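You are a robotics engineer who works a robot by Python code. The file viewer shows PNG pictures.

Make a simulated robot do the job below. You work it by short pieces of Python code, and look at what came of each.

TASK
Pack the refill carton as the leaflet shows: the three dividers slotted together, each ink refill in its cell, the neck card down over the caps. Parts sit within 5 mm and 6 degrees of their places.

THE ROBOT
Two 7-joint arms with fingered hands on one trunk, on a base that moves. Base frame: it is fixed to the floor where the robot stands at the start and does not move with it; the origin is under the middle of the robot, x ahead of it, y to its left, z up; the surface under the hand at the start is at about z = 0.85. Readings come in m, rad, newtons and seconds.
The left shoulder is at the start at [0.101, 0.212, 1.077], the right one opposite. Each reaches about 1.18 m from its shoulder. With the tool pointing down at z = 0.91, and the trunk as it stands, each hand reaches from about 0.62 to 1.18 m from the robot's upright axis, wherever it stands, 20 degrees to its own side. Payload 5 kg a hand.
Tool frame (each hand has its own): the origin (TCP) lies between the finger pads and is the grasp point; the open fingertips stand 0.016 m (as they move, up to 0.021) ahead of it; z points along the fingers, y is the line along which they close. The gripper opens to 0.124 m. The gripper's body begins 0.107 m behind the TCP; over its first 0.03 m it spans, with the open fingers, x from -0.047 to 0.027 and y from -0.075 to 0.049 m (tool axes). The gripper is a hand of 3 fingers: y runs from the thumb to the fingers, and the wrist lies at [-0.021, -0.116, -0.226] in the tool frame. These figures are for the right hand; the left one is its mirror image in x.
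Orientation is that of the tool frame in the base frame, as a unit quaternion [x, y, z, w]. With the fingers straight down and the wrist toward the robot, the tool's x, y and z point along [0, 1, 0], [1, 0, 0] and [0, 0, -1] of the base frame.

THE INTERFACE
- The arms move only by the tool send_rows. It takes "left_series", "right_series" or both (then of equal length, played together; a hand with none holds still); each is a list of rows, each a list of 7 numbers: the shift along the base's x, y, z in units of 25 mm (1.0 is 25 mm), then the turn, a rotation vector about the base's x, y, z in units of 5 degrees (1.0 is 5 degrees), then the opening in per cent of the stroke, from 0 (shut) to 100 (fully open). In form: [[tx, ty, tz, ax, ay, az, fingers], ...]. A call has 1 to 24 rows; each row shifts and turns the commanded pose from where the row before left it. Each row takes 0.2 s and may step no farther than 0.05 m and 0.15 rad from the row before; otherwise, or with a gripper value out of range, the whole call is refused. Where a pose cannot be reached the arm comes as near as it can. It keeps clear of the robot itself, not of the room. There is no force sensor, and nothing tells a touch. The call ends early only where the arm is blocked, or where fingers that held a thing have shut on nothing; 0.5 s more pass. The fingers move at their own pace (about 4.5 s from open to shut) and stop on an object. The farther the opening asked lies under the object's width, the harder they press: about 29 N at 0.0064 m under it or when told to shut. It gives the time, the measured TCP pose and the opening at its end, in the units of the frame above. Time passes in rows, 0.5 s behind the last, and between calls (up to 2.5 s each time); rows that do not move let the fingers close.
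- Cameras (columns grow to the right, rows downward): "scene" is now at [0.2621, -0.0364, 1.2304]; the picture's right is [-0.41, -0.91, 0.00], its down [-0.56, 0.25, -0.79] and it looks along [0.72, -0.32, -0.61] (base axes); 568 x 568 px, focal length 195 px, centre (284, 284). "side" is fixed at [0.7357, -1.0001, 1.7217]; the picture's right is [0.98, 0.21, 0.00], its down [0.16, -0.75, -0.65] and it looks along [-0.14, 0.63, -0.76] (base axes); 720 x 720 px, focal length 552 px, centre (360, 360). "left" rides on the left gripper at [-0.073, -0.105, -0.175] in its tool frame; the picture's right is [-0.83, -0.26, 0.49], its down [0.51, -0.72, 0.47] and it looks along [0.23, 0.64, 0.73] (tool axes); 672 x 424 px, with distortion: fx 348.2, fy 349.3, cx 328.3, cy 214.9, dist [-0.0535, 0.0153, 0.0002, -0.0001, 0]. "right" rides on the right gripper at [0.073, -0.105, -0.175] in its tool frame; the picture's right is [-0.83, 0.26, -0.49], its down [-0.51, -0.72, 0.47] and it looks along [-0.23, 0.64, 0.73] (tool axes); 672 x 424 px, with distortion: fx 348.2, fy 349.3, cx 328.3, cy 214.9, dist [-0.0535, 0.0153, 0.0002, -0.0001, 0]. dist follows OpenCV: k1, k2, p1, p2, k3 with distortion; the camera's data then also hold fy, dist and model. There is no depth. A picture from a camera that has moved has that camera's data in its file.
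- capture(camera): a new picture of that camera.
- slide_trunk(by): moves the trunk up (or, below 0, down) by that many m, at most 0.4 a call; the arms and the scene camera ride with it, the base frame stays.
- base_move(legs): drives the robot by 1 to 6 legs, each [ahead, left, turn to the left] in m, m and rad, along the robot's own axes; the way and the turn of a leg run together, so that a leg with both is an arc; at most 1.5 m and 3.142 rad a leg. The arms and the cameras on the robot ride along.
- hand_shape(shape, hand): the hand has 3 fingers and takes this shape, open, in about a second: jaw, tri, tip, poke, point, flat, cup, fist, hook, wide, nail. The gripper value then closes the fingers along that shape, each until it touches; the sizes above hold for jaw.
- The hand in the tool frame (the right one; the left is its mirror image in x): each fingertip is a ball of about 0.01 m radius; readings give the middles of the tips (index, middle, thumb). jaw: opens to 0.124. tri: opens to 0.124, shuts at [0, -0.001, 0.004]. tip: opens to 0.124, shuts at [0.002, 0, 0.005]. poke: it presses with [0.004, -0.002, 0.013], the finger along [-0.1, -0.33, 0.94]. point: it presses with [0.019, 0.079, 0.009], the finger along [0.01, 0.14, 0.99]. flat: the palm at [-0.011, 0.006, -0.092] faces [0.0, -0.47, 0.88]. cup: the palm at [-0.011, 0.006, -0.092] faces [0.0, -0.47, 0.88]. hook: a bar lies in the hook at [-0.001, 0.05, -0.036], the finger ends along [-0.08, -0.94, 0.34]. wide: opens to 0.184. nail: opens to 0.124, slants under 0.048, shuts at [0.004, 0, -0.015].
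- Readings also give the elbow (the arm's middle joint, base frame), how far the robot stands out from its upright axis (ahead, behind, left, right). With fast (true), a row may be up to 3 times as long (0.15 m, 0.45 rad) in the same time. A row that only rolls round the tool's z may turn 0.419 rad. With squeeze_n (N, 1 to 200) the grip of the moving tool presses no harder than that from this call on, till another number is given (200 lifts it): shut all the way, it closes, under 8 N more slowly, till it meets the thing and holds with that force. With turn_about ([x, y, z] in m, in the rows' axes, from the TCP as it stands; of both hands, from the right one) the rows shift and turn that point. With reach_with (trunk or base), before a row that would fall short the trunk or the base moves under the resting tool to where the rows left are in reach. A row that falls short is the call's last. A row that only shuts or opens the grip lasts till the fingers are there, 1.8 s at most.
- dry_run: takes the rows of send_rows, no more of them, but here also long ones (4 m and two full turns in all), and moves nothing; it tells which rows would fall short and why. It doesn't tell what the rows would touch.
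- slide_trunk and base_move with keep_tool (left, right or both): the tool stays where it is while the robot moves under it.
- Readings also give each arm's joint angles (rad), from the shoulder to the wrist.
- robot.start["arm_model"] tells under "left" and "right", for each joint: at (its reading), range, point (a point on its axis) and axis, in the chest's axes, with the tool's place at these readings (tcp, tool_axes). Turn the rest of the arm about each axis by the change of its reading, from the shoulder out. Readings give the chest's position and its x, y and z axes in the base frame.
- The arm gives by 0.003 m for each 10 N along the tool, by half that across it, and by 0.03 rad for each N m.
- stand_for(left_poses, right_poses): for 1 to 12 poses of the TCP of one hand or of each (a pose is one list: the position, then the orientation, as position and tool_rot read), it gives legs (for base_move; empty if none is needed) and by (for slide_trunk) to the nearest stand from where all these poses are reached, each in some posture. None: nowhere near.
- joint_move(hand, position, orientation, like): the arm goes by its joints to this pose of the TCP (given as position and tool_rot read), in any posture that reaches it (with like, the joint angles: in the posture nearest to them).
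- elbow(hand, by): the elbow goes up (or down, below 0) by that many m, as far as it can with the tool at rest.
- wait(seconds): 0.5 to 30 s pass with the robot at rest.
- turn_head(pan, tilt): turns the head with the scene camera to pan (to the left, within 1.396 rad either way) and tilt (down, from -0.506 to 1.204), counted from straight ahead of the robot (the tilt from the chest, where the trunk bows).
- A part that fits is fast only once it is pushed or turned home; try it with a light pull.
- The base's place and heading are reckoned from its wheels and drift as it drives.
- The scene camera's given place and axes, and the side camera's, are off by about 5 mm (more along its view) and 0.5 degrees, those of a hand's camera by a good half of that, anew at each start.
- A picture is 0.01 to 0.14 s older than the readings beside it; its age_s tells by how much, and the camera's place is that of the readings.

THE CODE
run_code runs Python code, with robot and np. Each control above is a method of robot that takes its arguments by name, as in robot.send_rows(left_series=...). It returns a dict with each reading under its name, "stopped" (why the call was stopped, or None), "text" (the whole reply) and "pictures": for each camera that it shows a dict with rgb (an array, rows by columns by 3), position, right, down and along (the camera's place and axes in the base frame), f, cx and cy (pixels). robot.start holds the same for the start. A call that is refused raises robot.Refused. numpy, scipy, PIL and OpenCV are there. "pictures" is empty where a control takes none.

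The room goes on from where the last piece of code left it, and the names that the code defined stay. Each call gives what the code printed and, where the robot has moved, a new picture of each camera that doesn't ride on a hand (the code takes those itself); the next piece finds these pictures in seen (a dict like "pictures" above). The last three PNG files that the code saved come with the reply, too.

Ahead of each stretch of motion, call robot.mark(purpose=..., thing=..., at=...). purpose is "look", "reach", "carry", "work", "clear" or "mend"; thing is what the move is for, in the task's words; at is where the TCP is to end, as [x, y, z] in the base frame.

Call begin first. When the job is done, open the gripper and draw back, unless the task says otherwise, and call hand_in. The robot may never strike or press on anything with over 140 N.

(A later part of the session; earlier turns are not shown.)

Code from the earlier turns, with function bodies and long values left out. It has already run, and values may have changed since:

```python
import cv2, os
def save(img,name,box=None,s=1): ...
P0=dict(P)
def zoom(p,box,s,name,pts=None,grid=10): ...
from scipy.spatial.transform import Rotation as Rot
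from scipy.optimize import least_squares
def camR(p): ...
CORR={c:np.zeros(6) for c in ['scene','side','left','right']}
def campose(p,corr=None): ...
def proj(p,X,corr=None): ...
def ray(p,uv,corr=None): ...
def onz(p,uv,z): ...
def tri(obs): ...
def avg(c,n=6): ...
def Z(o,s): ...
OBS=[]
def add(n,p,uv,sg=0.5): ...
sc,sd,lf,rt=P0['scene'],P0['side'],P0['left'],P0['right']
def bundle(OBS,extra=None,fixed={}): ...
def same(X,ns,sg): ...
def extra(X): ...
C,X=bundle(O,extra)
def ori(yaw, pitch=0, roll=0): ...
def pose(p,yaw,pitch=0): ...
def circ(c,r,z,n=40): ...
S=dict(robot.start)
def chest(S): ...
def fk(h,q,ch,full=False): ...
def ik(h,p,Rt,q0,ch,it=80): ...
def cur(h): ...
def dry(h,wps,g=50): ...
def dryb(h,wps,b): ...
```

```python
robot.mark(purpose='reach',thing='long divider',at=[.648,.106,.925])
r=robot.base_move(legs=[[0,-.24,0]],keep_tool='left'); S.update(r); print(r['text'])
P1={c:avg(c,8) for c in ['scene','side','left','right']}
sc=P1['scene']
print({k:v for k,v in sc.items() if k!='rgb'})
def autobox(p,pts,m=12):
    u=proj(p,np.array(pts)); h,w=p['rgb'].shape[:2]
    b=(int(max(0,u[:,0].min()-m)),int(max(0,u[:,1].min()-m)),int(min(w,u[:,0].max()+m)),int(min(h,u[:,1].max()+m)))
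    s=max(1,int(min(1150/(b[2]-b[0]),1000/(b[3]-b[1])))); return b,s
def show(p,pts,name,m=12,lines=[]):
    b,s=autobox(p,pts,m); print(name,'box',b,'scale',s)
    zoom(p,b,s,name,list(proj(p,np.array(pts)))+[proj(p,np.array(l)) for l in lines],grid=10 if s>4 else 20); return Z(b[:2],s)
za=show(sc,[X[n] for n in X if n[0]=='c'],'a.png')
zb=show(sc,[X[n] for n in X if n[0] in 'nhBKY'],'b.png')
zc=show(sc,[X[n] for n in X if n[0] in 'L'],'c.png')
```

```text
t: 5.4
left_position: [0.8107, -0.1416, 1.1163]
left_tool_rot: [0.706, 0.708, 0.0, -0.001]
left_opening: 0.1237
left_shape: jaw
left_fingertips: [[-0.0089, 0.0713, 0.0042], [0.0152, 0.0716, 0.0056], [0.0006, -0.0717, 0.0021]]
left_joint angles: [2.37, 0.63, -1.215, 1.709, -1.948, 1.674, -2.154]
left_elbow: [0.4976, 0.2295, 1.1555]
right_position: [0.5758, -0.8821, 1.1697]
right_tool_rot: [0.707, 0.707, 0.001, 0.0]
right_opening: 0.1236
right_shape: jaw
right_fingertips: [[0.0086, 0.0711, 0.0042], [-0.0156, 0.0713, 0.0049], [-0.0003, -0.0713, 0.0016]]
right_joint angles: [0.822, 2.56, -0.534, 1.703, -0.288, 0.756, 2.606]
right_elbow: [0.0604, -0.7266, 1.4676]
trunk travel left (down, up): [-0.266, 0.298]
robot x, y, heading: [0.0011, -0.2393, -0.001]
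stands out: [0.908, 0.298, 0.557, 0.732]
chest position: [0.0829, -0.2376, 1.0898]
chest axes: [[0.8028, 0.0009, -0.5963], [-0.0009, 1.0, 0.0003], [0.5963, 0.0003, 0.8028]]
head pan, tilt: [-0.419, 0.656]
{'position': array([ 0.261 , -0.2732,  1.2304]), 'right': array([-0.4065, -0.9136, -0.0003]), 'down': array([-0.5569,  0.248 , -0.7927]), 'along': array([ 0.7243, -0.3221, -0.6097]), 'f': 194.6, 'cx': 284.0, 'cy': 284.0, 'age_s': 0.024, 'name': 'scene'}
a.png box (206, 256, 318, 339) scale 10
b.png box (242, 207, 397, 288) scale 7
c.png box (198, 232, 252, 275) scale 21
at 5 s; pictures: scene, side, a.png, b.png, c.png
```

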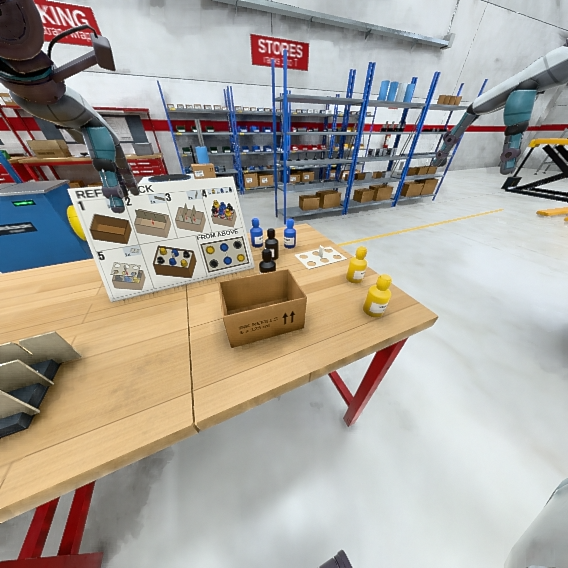

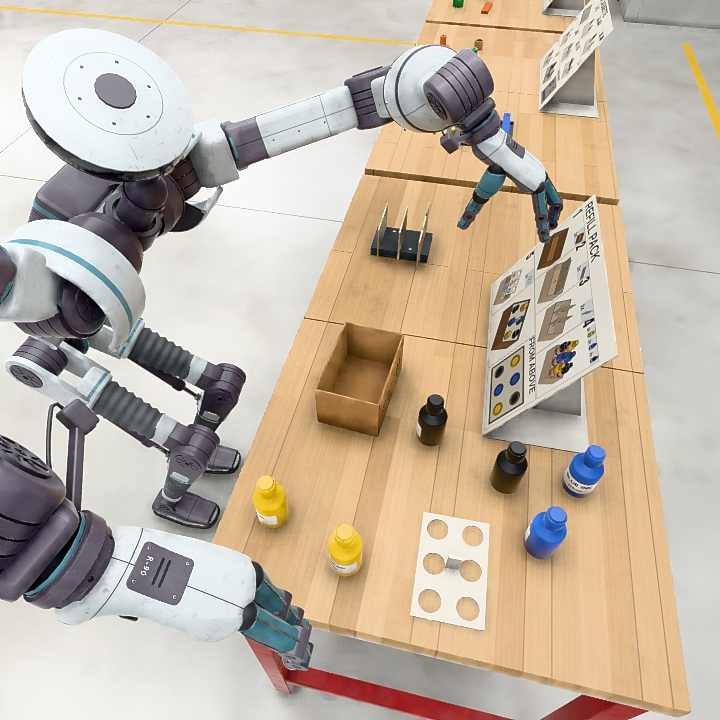

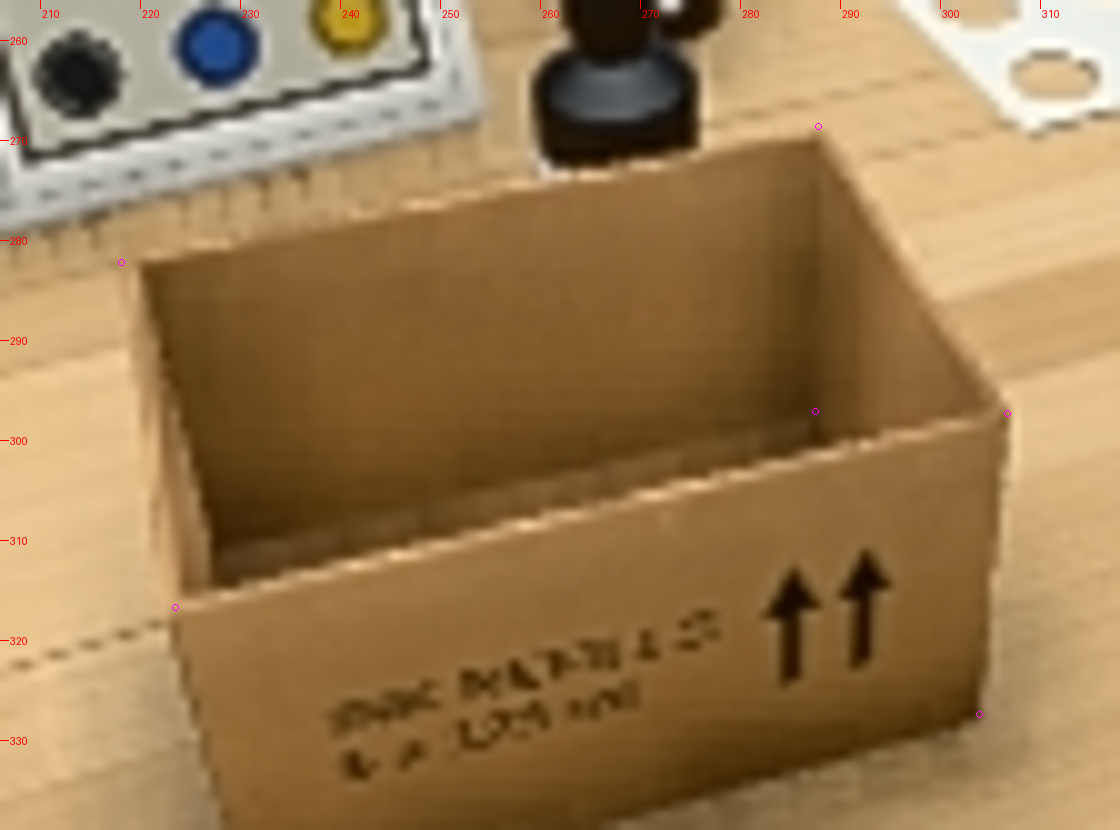

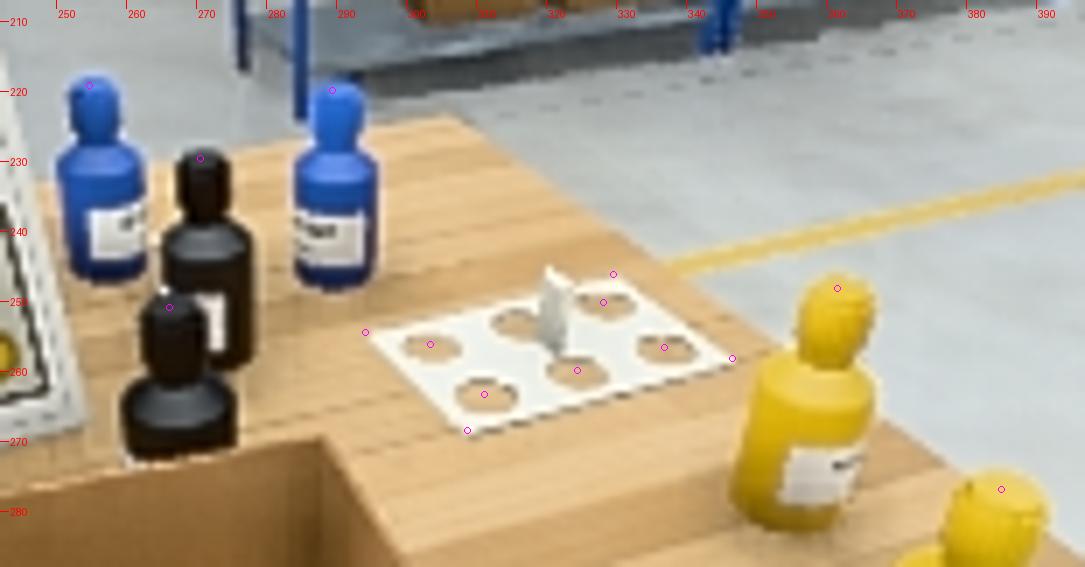

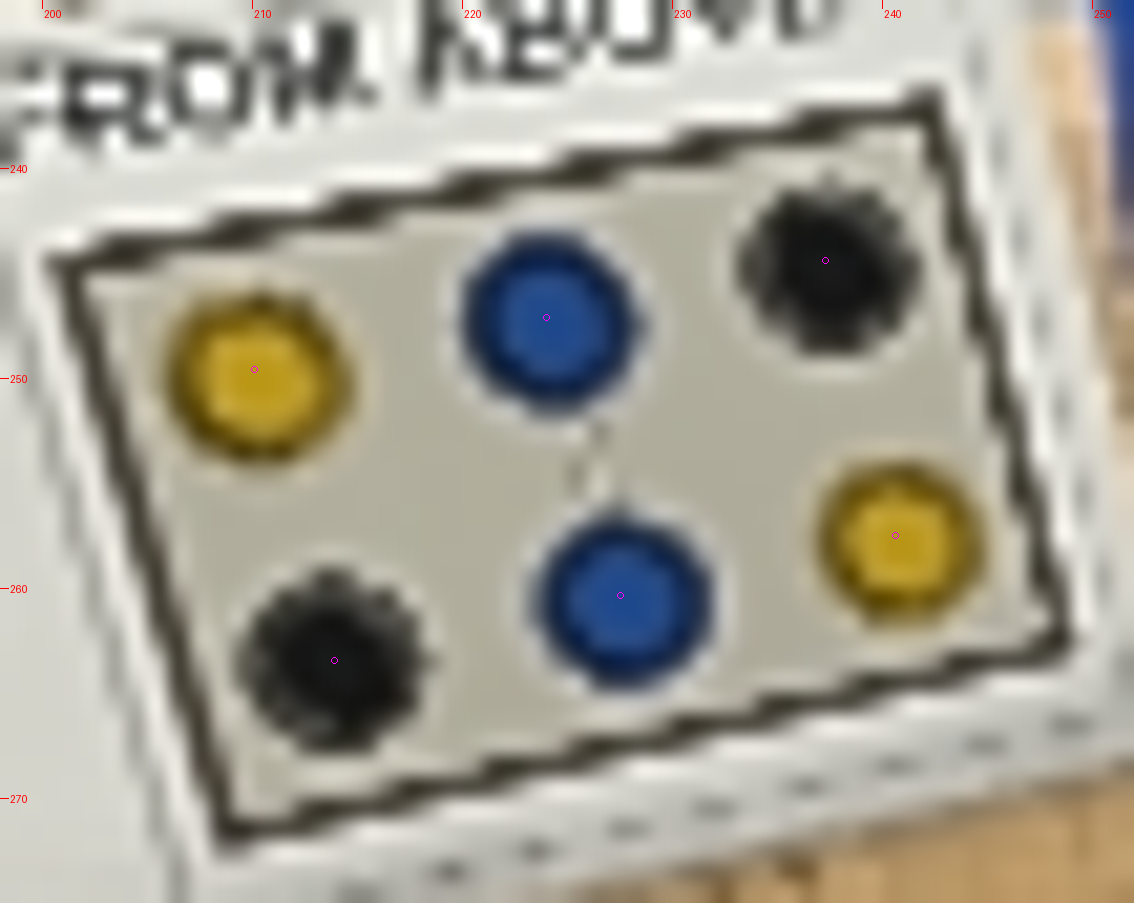

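```python
for n,q in dict(Lty=(258,378),Ltb=(550,322),Ltk=(829,269),Lbk=(334,665),Lbb=(623,602),Lby=(900,542)).items(): add(n,sc,zc(*q),.3)
for n,q in dict(h1=(486,396),h2=(432,347),h3=(578,372),h5=(666,349),h6=(605,305),nMP=(468,436),nMM=(738,362),Y1=(1001,488),Y2=(841,286),K1=(172,304),K2=(203,156),B1=(336,88),B2=(93,82)).items(): add(n,sc,zb(*q),.5)
for n,q in dict(ctPP=(128,261),ctPM=(824,129),ctMM=(1011,415),ctMP=(170,613),cbMM=(979,718)).items(): add(n,sc,za(*q),.5)
from scipy.interpolate import BSpline
CMD={h:cur(h) for h in ['left','right']}; G={'left':100,'right':100}
def plan(h,wps,n,g=None,r=0.04):
    """wps: list of (pos,Rot); corners are rounded with radius r; eased timing"""
    p0,Ra=CMD[h]
    V=[np.r_[p0,0,0,0]]+[np.r_[p,.15*(R*Ra.inv()).as_rotvec()] for p,R in wps]
    pts=[V[0]]
    rs=r if np.ndim(r) else [r]*len(V)
    for i in range(1,len(V)-1):
        a,b,c=V[i-1:i+2]; la,lc=np.linalg.norm(a-b),np.linalg.norm(c-b)
        A=b+(a-b)*min(rs[i-1]/la,.5); Cc=b+(c-b)*min(1.5*rs[i-1]/lc,.5)
        for t in np.linspace(0,1,12): pts.append((1-t)**2*A+2*t*(1-t)*b+t*t*Cc)
    pts.append(V[-1]); pts=np.array(pts)
    s=np.r_[0,np.cumsum(np.linalg.norm(np.diff(pts,axis=0),axis=1)+1e-12)]
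    t=(np.arange(n)+.5)/n; v=np.sin(np.pi/2*np.minimum(1,np.minimum(t,1-t)/.35)); u=np.cumsum(v)/v.sum()*s[-1]
    Q=np.array([np.interp(u,s,pts[:,k]) for k in range(6)]).T
    if g is None: g=G[h]
    gs=[g]*n if np.ndim(g)==0 else list(g)+[g[-1]]*(n-len(g))
    rows=[];p,R=p0,Ra
    for q,gg in zip(Q,gs):
        Rq=Rot.from_rotvec(q[3:]/.15)*Ra
        rows.append([float(a) for a in np.r_[(q[:3]-p)/.025,np.degrees((Rq*R.inv()).as_rotvec())/5,gg]]); p,R=q[:3],Rq
    return rows
def report(h):
    p,R=cur(h); print('t',S['t'],'pos',p,'err',p-CMD[h][0],'rot err deg',np.round(np.degrees((R*CMD[h][1].inv()).as_rotvec()),2),'open',S[h+'_opening'],'\n tips',S[h+'_fingertips'],'q',S[h+'_joint angles'],'elbow',S[h+'_elbow'])
def send(h,rows,**kw):
    for i in range(0,len(rows),24):
        ch=rows[i:i+24]
        r=robot.send_rows(**{h+'_series':ch},**kw); S.update(r)
        p,R=CMD[h]
        for a in ch: p=p+np.array(a[:3])*.025; R=Rot.from_rotvec(np.radians(np.array(a[3:6])*5))*R
        CMD[h]=(p,R); G[h]=ch[-1][6]
        if r['stopped'] or not r['text'].startswith('t:'): print('STOPPED',r['stopped'],r['text']); report(h); return False
    report(h); return True
def move(h,wps,n,g=None,r=.04,check=True,**kw):
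    rows=plan(h,wps,n,g,r)
    if check:
        t=robot.dry_run(**{h+'_series':rows[:24]})['text']
        if not t.startswith('every row'): raise Exception(t)
    return send(h,rows,**kw)
def grip(h,g,n=1,**kw): return send(h,[[0,0,0,0,0,0,float(g)]]*n,**kw)
robot.mark(purpose='reach',thing='long divider',at=[.648,.104,.925])
move('left',[([.648,.104,1.03],ori(0)),([.648,.104,.968],ori(0))],17,g=20)
P2={c:avg(c,8) for c in ['scene','side','left']}; S2=dict(S)
def tips(h,S_=None):
    S_=S_ or S; return np.array(S_[h+'_position'])+Rot.from_quat(S_[h+'_tool_rot']).apply(S_[h+'_fingertips'])
D=[X[n] for n in X if n[0]=='d']
zoom(P2['left'],(0,0,672,424),2,'a.png',list(proj(P2['left'],np.r_[D,tips('left')])),grid=50)
zb=show(P2['side'],np.r_[D,tips('left')],'b.png',m=25)
```

```text
t 9.2 pos [0.6482 0.1065 0.9688] err [0.0002 0.0025 0.0008] rot err deg [0.08 0.08 0.16] open 0.0238 
 tips [[-0.0076, 0.02, 0.0057], [0.0142, 0.0217, 0.0056], [0.0005, -0.023, 0.0042]] q [2.08, 1.351, -1.14, 2.222, -1.897, 1.407, -2.279] elbow [0.2373, 0.4351, 1.0758]
b.png box (352, 177, 460, 294) scale 8
at 9 s; pictures: scene, side, a.png, b.png
```

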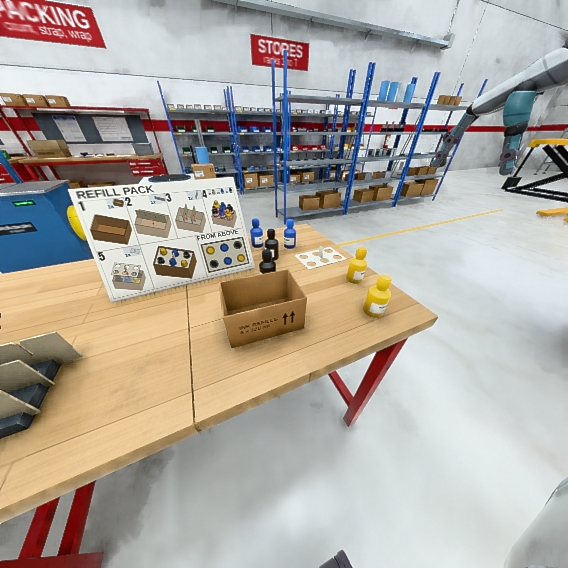

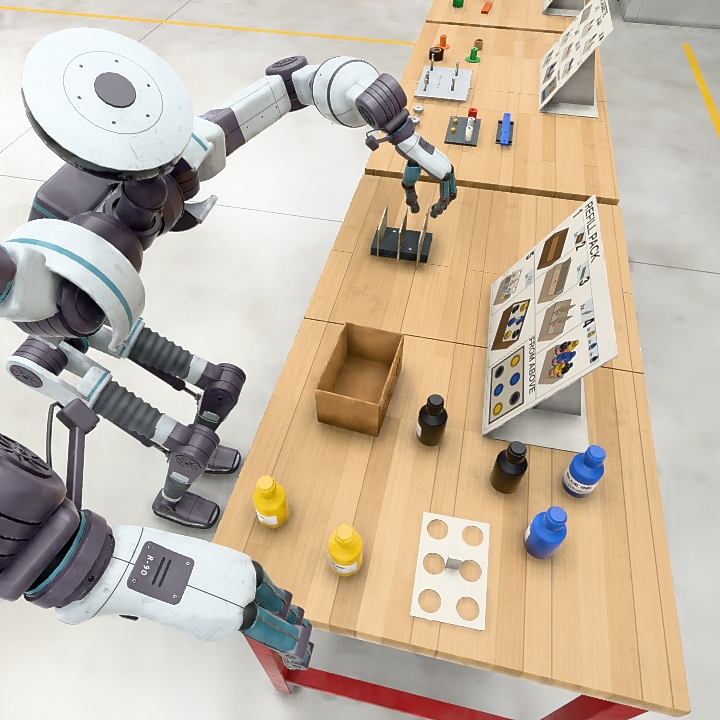

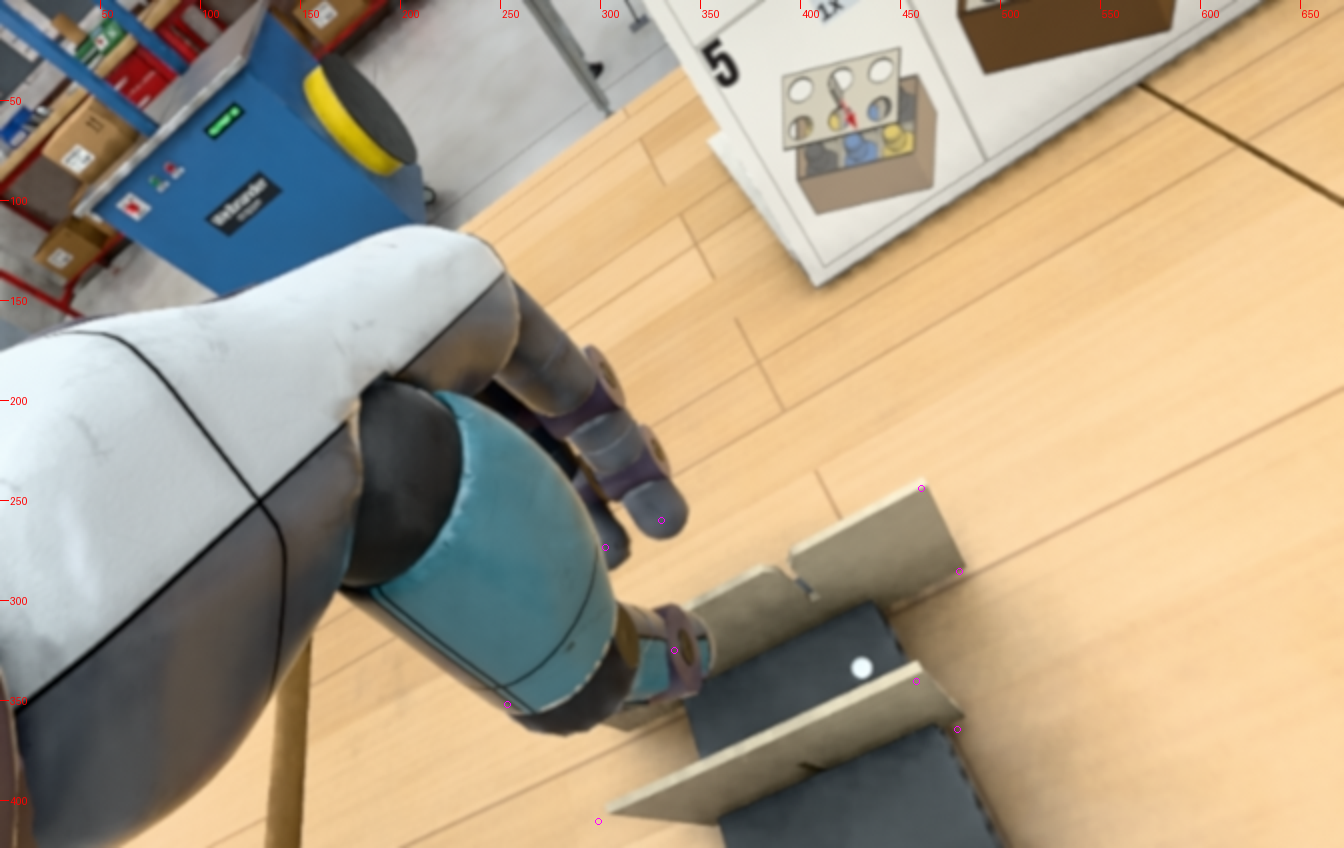

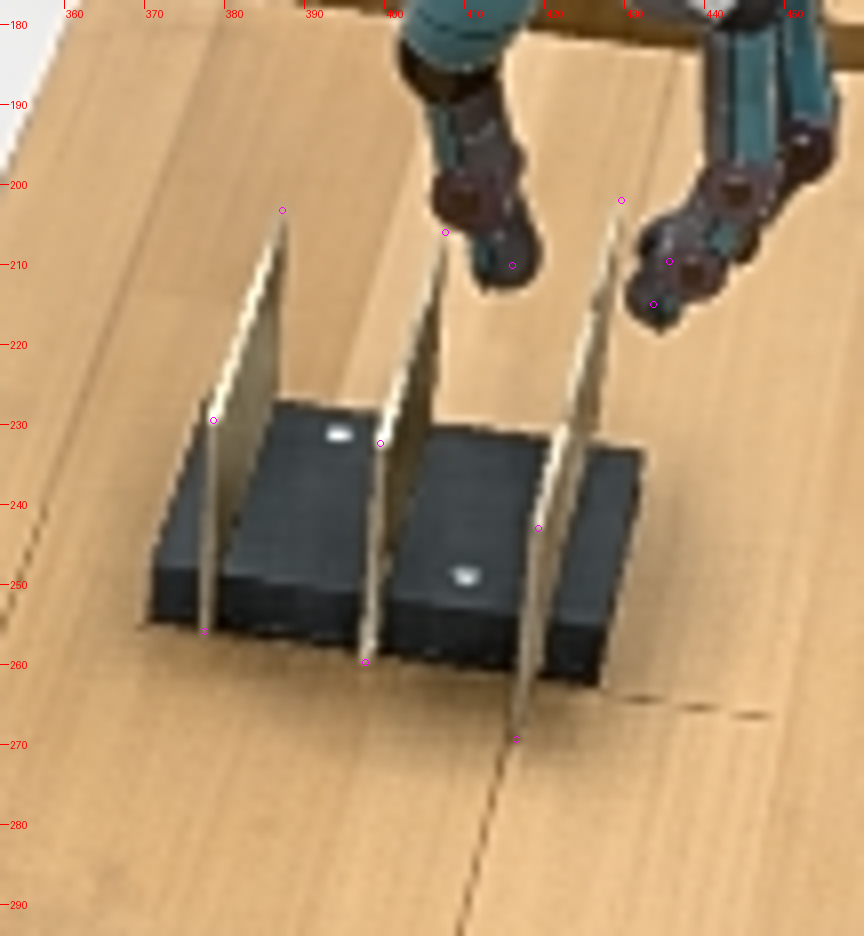

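```python
r=robot.capture(camera='left'); print(r['text'])
print({k:v for k,v in r['pictures']['left'].items() if k!='rgb'})
print({k:v for k,v in P2['left'].items() if k!='rgb'})
zoom(P2['left'],(290,225,500,424),6,'a.png',list(proj(P2['left'],np.r_[D,tips('left')])))
zoom(P2['scene'],(0,320,100,445),9,'b.png',list(proj(P2['scene'],np.r_[D,tips('left')])))
```

```text
taken
{'position': array([0.5447, 0.0337, 1.1441]), 'right': array([-0.2608, -0.8306, -0.492 ]), 'down': array([-0.7225,  0.5059, -0.4712]), 'along': array([ 0.6403,  0.2326, -0.732 ]), 'f': 348.2, 'cx': 328.3, 'cy': 214.9, 'fy': 349.3, 'dist': array([-0.0535,  0.0153,  0.0002, -0.0001,  0.    ]), 'model': 'radial', 'age_s': 0.039}
{'position': array([0.5447, 0.0337, 1.1441]), 'right': array([-0.2608, -0.8306, -0.492 ]), 'down': array([-0.7225,  0.5059, -0.4712]), 'along': array([ 0.6403,  0.2326, -0.732 ]), 'f': 348.2, 'cx': 328.3, 'cy': 214.9, 'fy': 349.3, 'dist': array([-0.0535,  0.0153,  0.0002, -0.0001,  0.    ]), 'model': 'radial', 'age_s': 0.039, 'name': 'left'}
at 9 s; pictures: a.png, b.png
```

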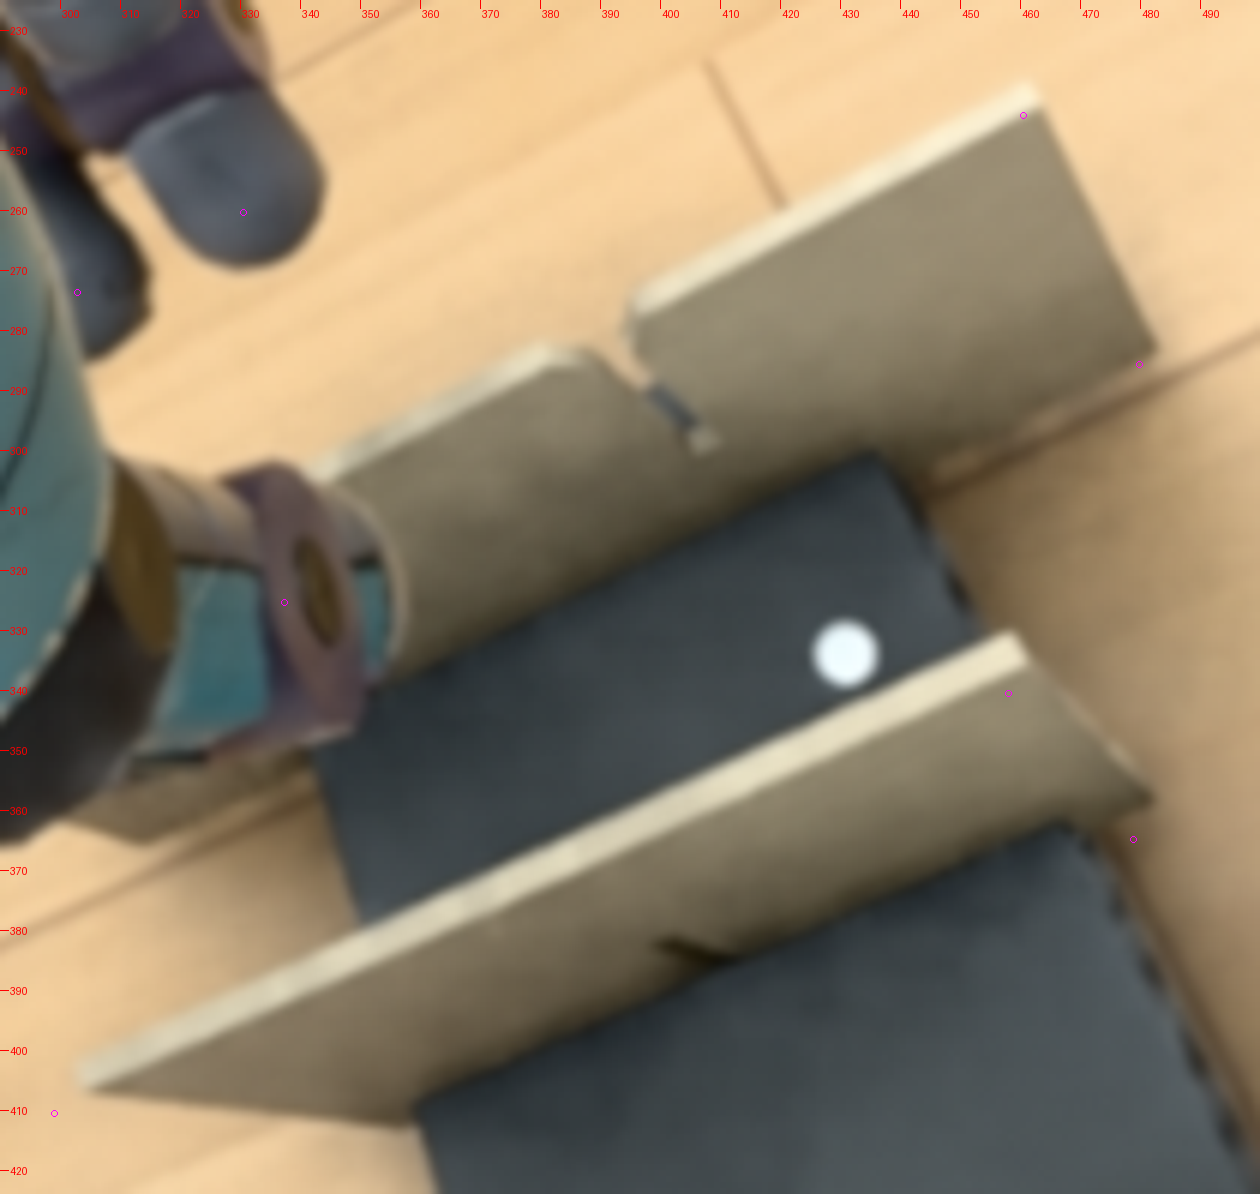

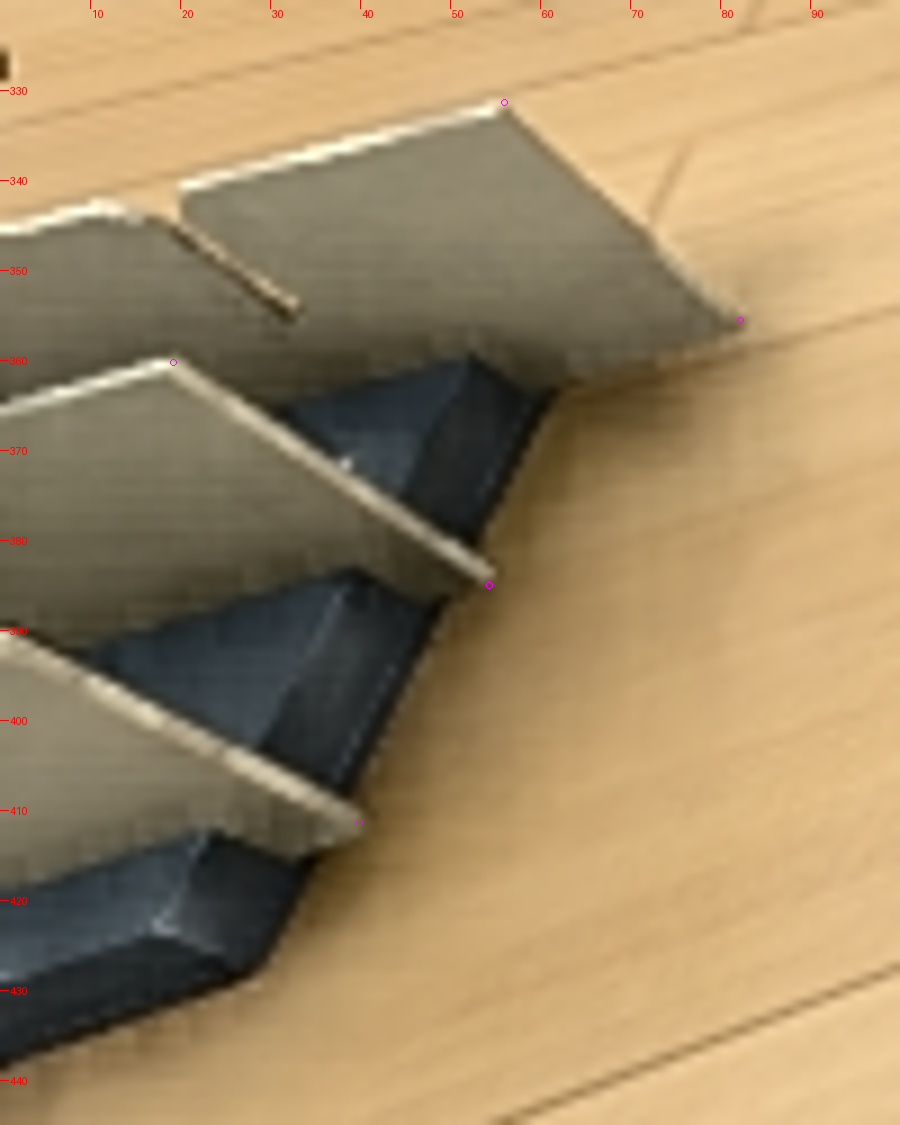

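```python
z=Z((290,225),6); lf2=P2['left']
for n,q in dict(d3M=(1037,93),d3Mb=(1157,344),d2M=(1022,646),d2P=(81,1079),d2Mb=(1149,790),dot=(846,654)).items(): add(n,lf2,z(*q),.6 if n[-1]!='b' else 1)
add('dot',sd,Z((355,190),11)(607,648),.3)
z=Z((0,320),9)
for n,q in dict(d3M=(505,103),d3Mb=(746,325),d2M=(171,362),d2Mb=(492,576),d1Mb=(363,824)).items(): add(n,P2['scene'],z(*q),.5)
add('Lc',lf2,(408.5,143),1); add('Lc',P0['scene'],Z((160,160),7)(283,851),.7)
for c in ['scene','left','right']: P0[c]['epoch']=0
DR=np.zeros(3)
def campose(p,corr=None):
    if corr is None: corr=CORR[p['name']]
    if '_R' not in p: p['_R']=camR(p)
    R=p['_R']; o=np.array(p['position'])+R@corr[:3]; R=R@cv2.Rodrigues(np.array(corr[3:],float))[0]
    if p.get('epoch',1)==0:
        Rz=cv2.Rodrigues(np.array([0,0,DR[2]]))[0]; o=Rz@o+[DR[0],DR[1],0]; R=Rz@R
    return o,R
def bundle(OBS,extra=None,fixed={}):
    OBS=[o for o in OBS if sum(q[0]==o[0] for q in OBS)>1 or o[0] in fixed]
    names=sorted({o[0] for o in OBS}-set(fixed)); cams=list(CORR)
    X0=[tri([(o[1],o[2]) for o in OBS if o[0]==n])[0] for n in names]
    groups={}
    for o in OBS: groups.setdefault(id(o[1]),[]).append(o)
    def unpack(v):
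        DR[:]=v[-3:]
        return {c:v[6*i:6*i+6] for i,c in enumerate(cams)},{**fixed,**{n:v[24+3*i:27+3*i] for i,n in enumerate(names)}}
    def f(v):
        C,X=unpack(v); r=[]
        for g in groups.values():
            p=g[0][1]; r+=list(((proj(p,np.array([X[o[0]] for o in g]),C[p['name']])-np.array([o[2] for o in g]))/np.array([[o[3]] for o in g])).ravel())
        for c in cams:
            k={'scene':1,'side':1.3}.get(c,.6)
            r+=list(C[c]/(k*np.array([.003,.003,.005,.005,.005,.005])))
        r+=list(DR/[.003,.003,.004])
        if extra: r+=extra(X)
        return np.array(r)
    s=least_squares(f,np.r_[np.concatenate([CORR[c] for c in cams]),np.ravel(X0),DR],loss='soft_l1',f_scale=2,x_scale=1e-3)
    C,X=unpack(s.x); print('rms',np.sqrt(np.mean(s.fun**2)),'drift',DR)
    for c in C: print(c,C[c])
    return C,X
def pr(pref=''):
    for n in X:
        if not pref or n[0] in pref: print(n,X[n],[(o[1]['name'][:2],*np.round(proj(o[1],X[n])-o[2],1).tolist()) for o in OBS if o[0]==n])
C,X=bundle(OBS,extra); CORR.update(C); pr()
```

```text
rms 0.42529696022049596 drift [ 0.0002 -0.     -0.0016]
scene [-0.0007 -0.0001  0.0066 -0.0047 -0.0021  0.0006]
side [-0.0021  0.0016 -0.0018  0.0021 -0.0012  0.001 ]
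left [ 0.0008 -0.0004 -0.0043  0.0021  0.0015  0.0002]
right [-0.0014 -0.001   0.0003  0.0014 -0.0004  0.0023]
B1 [ 0.9399 -0.5975  0.9605] [('si', -0.2, -0.1), ('ri', 0.5, -0.4), ('sc', -0.0, 0.9), ('sc', -0.2, 0.3)]
B2 [ 1.0021 -0.477   0.9606] [('si', 0.1, -0.5), ('ri', 0.4, 0.3), ('sc', -0.2, 0.5)]
K1 [ 0.7408 -0.43    0.9606] [('si', 0.1, -0.6), ('ri', 0.3, 0.1), ('sc', 0.2, 0.3), ('sc', -0.0, 0.4)]
K2 [ 0.8803 -0.4964  0.9606] [('si', -0.0, -0.2), ('ri', 0.3, -0.0), ('sc', 0.1, 0.3), ('sc', -0.1, 0.3)]
Lbb [ 0.8542 -0.3294  0.891 ] [('le', -0.1, -0.3), ('ri', -0.2, 0.2), ('sc', 0.0, 0.1), ('si', -0.1, -0.0), ('sc', 0.0, -0.1)]
Lbk [ 0.8539 -0.285   0.8904] [('le', 0.1, -0.3), ('ri', -0.3, -0.1), ('sc', -0.1, 0.2), ('sc', 0.1, -0.0)]
Lby [ 0.8552 -0.3741  0.8909] [('le', -0.0, -0.0), ('ri', 0.0, 0.2), ('sc', -0.0, 0.1), ('si', -0.0, -0.1), ('sc', -0.0, -0.1)]
Lc [0.8343 0.0049 0.8479] [('le', 0.1, -0.2), ('sc', -0.2, 0.2)]
Ltb [ 0.8765 -0.3292  0.9295] [('le', -0.1, 0.2), ('ri', 0.1, -0.1), ('sc', 0.1, 0.1), ('sc', -0.0, -0.1)]
Ltk [ 0.8775 -0.3738  0.9297] [('le', 0.2, 0.3), ('ri', -0.1, -0.5), ('sc', -0.1, 0.2), ('si', 0.2, 0.4), ('sc', 0.1, -0.2)]
Lty [ 0.8761 -0.2848  0.9299] [('le', -0.1, -0.1), ('ri', -0.1, 0.4), ('sc', 0.0, -0.0), ('sc', -0.1, -0.2)]
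Y1 [ 0.5076 -0.6401  0.9606] [('si', 0.4, 0.2), ('ri', -0.2, -0.1), ('sc', 0.8, -0.6), ('sc', 0.4, 0.2)]
Y2 [ 0.6421 -0.6895  0.9606] [('si', -0.0, 0.1), ('ri', 0.0, -0.1), ('sc', 0.2, -0.0), ('sc', -0.1, 0.3)]
cbMM [ 0.53   -0.4446  0.8499] [('sc', -0.3, 0.3), ('si', 0.0, -0.3), ('ri', 0.3, 0.2), ('sc', 0.2, 0.0)]
cbPM [ 0.6475 -0.4548  0.8497] [('si', -0.4, 0.4), ('ri', -0.2, -0.8)]
ctMM [ 0.5298 -0.4446  0.9491] [('sc', 0.3, 0.1), ('ri', 0.1, -0.9), ('sc', -0.1, 0.1)]
ctMP [ 0.546  -0.2712  0.949 ] [('sc', -0.2, -0.3), ('si', -0.2, -0.3), ('sc', 0.2, -0.1)]
ctPM [ 0.6469 -0.4546  0.9492] [('sc', -0.1, -0.3), ('si', 0.2, 0.5), ('ri', -0.4, 0.4), ('sc', -0.3, -0.1)]
ctPP [ 0.6617 -0.2808  0.9492] [('sc', 0.0, -0.1), ('si', -0.1, 0.4), ('sc', -0.3, 0.2)]
d1M [0.5489 0.0489 0.9372] [('sc', 0.1, -0.0), ('si', 0.0, -0.2)]
d1Mb [0.5483 0.0494 0.8582] [('sc', 0.3, 0.1), ('si', 0.1, 0.3), ('sc', -0.1, -0.0)]
d1P [0.5494 0.1578 0.9372] [('sc', 0.1, 0.1), ('si', 0.1, -0.3)]
d2M [0.599  0.0483 0.9372] [('sc', 0.0, -0.4), ('si', 0.1, -0.0), ('le', -0.1, 0.4), ('sc', 0.3, -0.2)]
d2Mb [0.5991 0.0493 0.8561] [('sc', 0.4, -1.0), ('si', 0.4, -0.1), ('le', -0.2, 0.6), ('sc', 0.1, -0.0)]
d2P [0.5996 0.1568 0.9372] [('sc', -0.1, 0.4), ('si', -0.1, 0.2), ('le', 0.0, -0.2)]
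d3M [0.6487 0.0194 0.9371] [('sc', -0.2, 0.1), ('si', -0.1, 0.2), ('le', 0.1, -0.3), ('sc', -0.3, 0.2)]
d3Mb [0.6482 0.0197 0.8577] [('sc', 0.3, 0.2), ('si', -0.3, 0.5), ('le', -0.1, -0.1), ('sc', -0.1, -0.1)]
d3P [0.6506 0.1851 0.9372] [('sc', -0.0, -0.1), ('si', -0.1, -0.0)]
dot [0.6242 0.0729 0.8751] [('le', 0.1, 0.1), ('si', 0.1, -0.0)]
h1 [ 0.7774 -0.6093  0.8517] [('si', 0.1, -0.0), ('ri', 0.0, 0.1), ('sc', -0.0, 0.0)]
h2 [ 0.8349 -0.6088  0.8517] [('si', 0.1, -0.0), ('ri', -0.0, 0.2), ('sc', -0.2, 0.0), ('sc', -0.0, -0.2)]
h3 [ 0.7786 -0.6669  0.8517] [('si', -0.0, -0.2), ('ri', 0.1, 0.1), ('sc', -0.3, -0.1), ('sc', 0.1, -0.0)]
h5 [ 0.7795 -0.7241  0.8517] [('si', 0.1, -0.1), ('ri', 0.1, 0.1), ('sc', -0.2, -0.1), ('sc', 0.1, -0.0)]
h6 [ 0.8367 -0.7231  0.8517] [('si', -0.2, -0.0), ('ri', 0.1, -0.2), ('sc', 0.1, -0.2)]
nMM [ 0.7543 -0.7502  0.8518] [('si', -0.0, 0.3), ('ri', -0.3, 0.2), ('sc', -0.3, 0.1), ('sc', -0.5, -0.3)]
nMP [ 0.7512 -0.5844  0.8517] [('si', 0.0, -0.0), ('ri', -0.1, 0.1), ('sc', 0.2, -0.5)]
nPM [ 0.8637 -0.7485  0.8517] [('si', -0.3, 0.3), ('ri', -0.2, -0.4)]
nPP [ 0.8611 -0.5823  0.8517] [('si', -0.0, 0.0), ('ri', -0.0, 0.0), ('sc', -0.1, -0.2)]
tab [ 0.807  -0.6665  0.8935] [('si', 0.1, 0.0), ('ri', -0.1, 0.0), ('sc', 0.2, -0.1)]
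at 9 s; pictures: none, as the robot has not moved
```

```python
def intool(p,uv,xt,h='left',S_=None):
    S_=S_ or S; o,d=ray(p,uv); R=Rot.from_quat(S_[h+'_tool_rot']); o=R.inv().apply(o-S_[h+'_position']); d=R.inv().apply(d); return o+d*(xt-o[0])/d[0]
for q,xt in [((737,191),-.018),((692,272),-.017),((806,152),.004),((735,240),.005),((460,202),-.012)]: print(intool(P2['side'],zb(*q),xt))
CMD['left']=cur('left')
move('left',[([.6500,.1000,.945],ori(-.6)),([.6500,.1000,.930],ori(-.6))],5,g=[16])
grip('left',0,1)
P3={c:avg(c,6) for c in ['side','left']}; S3=dict(S)
zoom(P3['left'],(200,150,620,424),3,'a.png',list(proj(P3['left'],np.r_[[X['d3M'],X['d3Mb'],X['d2M']],tips('left')])),grid=50)
D=[X[n] for n in X if n[0]=='d']
zb=show(P3['side'],np.r_[D,tips('left')],'b.png',m=25)
```

```text
[-0.018   0.041  -0.0397]
[-0.017   0.0313 -0.011 ]
[ 0.004   0.058  -0.0405]
[ 0.005   0.0415 -0.0085]
[-0.012  -0.0373 -0.0213]
t 10.5 pos [0.6502 0.0997 0.9315] err [ 0.0002 -0.0003  0.0015] rot err deg [-0.25 -0.4  -0.37] open 0.0205 
 tips [[-0.0088, 0.02, 0.0046], [0.0149, 0.0199, 0.0055], [-0.0004, -0.0198, 0.003]] q [2.014, 1.358, -1.164, 2.244, -1.963, 1.335, -2.26] elbow [0.2319, 0.4359, 1.0672]
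t 12.1 pos [0.6504 0.0996 0.931 ] err [ 0.0004 -0.0004  0.001 ] rot err deg [-0.25 -0.4  -0.53] open 0.0 
 tips [[-0.0097, 0.0078, 0.0044], [0.0157, 0.0083, 0.0055], [-0.0014, -0.0084, 0.0027]] q [2.012, 1.36, -1.166, 2.244, -1.965, 1.333, -2.26] elbow [0.2337, 0.4348, 1.0685]
b.png box (352, 177, 454, 294) scale 8
at 12 s; pictures: scene, side, a.png, b.png
```

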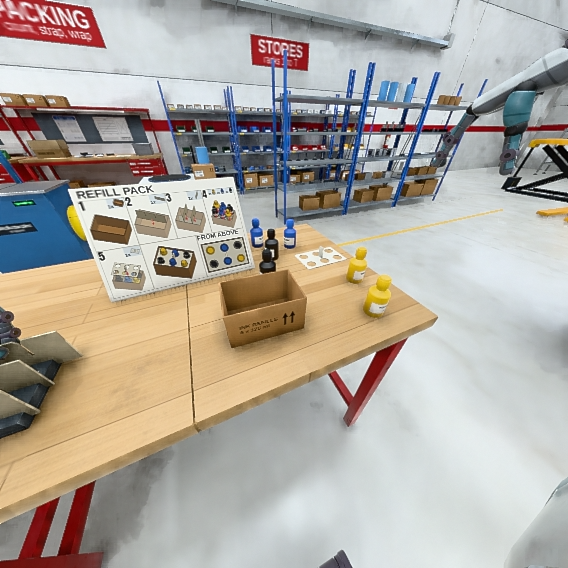

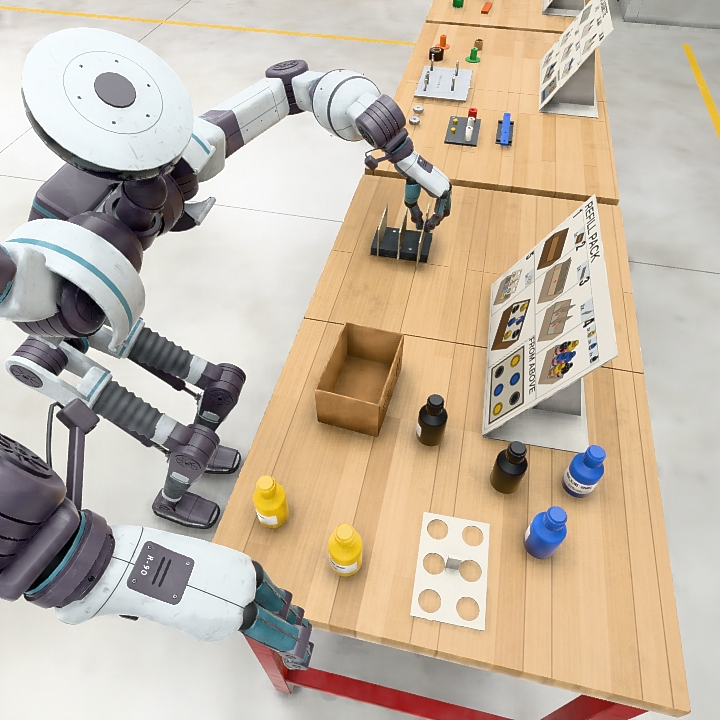

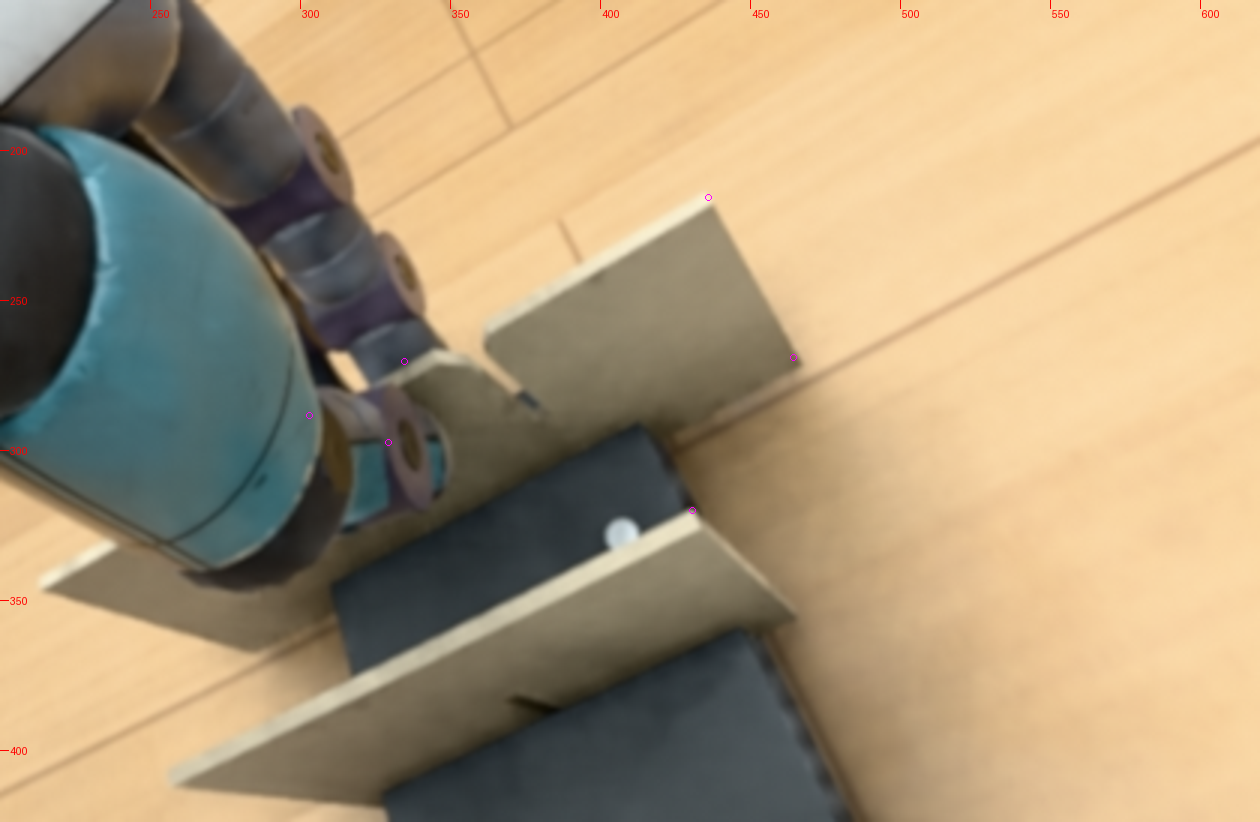

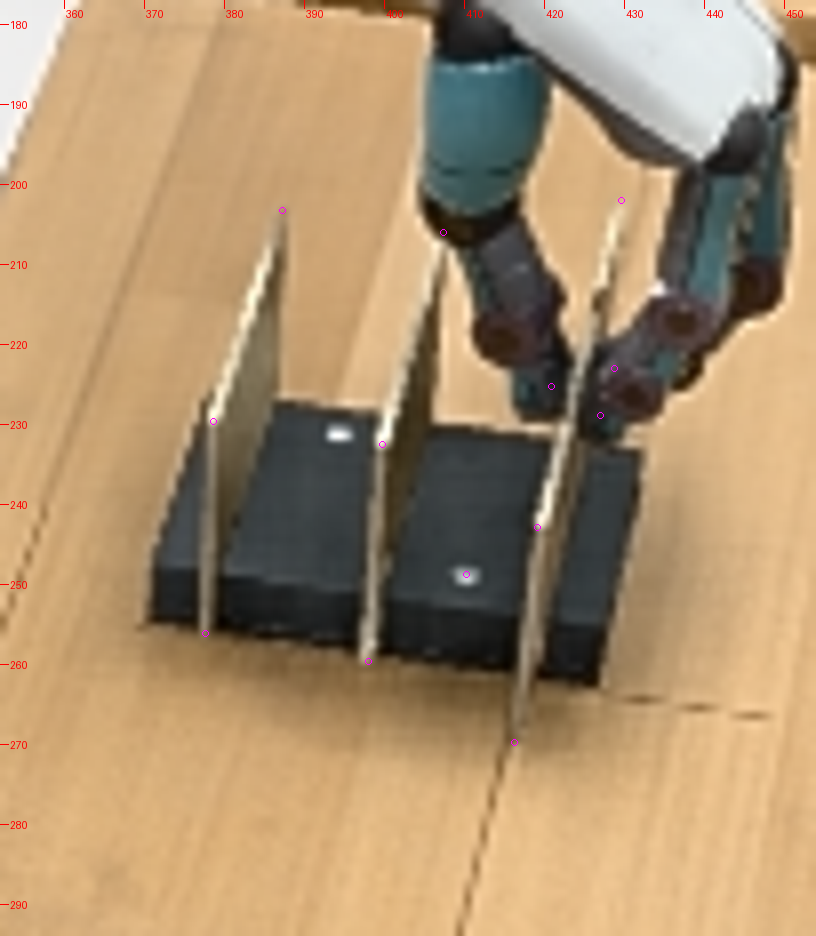

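```python
CC=np.array([.5961,-.3628,0]); CY=-5.0
def cw(u,v,z): return CC+Rot.from_euler('z',CY,degrees=True).apply([u,v,z])
robot.mark(purpose='carry',thing='long divider',at=[.596,-.365,.927])
move('left',[([.650,.100,1.045],ori(-.6)),(cw(0,-.0025,1.045),ori(CY))],20,r=.055)
P4={c:avg(c,6) for c in ['side','left','scene']}; S4=dict(S)
def toolw(X_,h='left',S_=None):
    S_=S_ or S; return np.array(S_[h+'_position'])+Rot.from_quat(S_[h+'_tool_rot']).apply(X_)
def wtool(X_,h='left',S_=None):
    S_=S_ or S; return Rot.from_quat(S_[h+'_tool_rot']).inv().apply(np.array(X_)-S_[h+'_position'])
dt=wtool([X['d3M'],X['d3P'],X['d3P']-[0,0,.08],X['d3M']-[0,0,.08]],'left',S3); print(dt)
CT=[X[n] for n in ['ctMM','ctMP','ctPP','ctPM']]
za=show(P4['left'],np.r_[toolw(dt),CT],'a.png',m=25)
zb=show(P4['side'],np.r_[toolw(dt),CT],'b.png',m=15)
zc=show(P4['scene'],np.r_[toolw(dt),CT],'c.png',m=15)
```

```text
t 16.4 pos [ 0.5967 -0.366   1.0447] err [ 0.0008 -0.0007 -0.0003] rot err deg [-0.17 -0.15 -0.43] open 0.0 
 tips [[-0.0117, 0.0076, 0.0043], [0.0142, 0.0079, 0.0049], [-0.0021, -0.0104, 0.003]] q [2.478, 0.335, -1.375, 2.08, -1.864, 1.738, -1.541] elbow [0.5441, 0.101, 1.2014]
[[-0.0802 -0.     -0.0058]
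 [ 0.0854 -0.0015 -0.0065]
 [ 0.0858 -0.0021  0.0735]
 [-0.0799 -0.0006  0.0742]]
a.png box (188, 193, 544, 424) scale 3
b.png box (299, 275, 418, 420) scale 6
c.png box (197, 226, 322, 331) scale 9
at 16 s; pictures: scene, side, a.png, b.png, c.png
```

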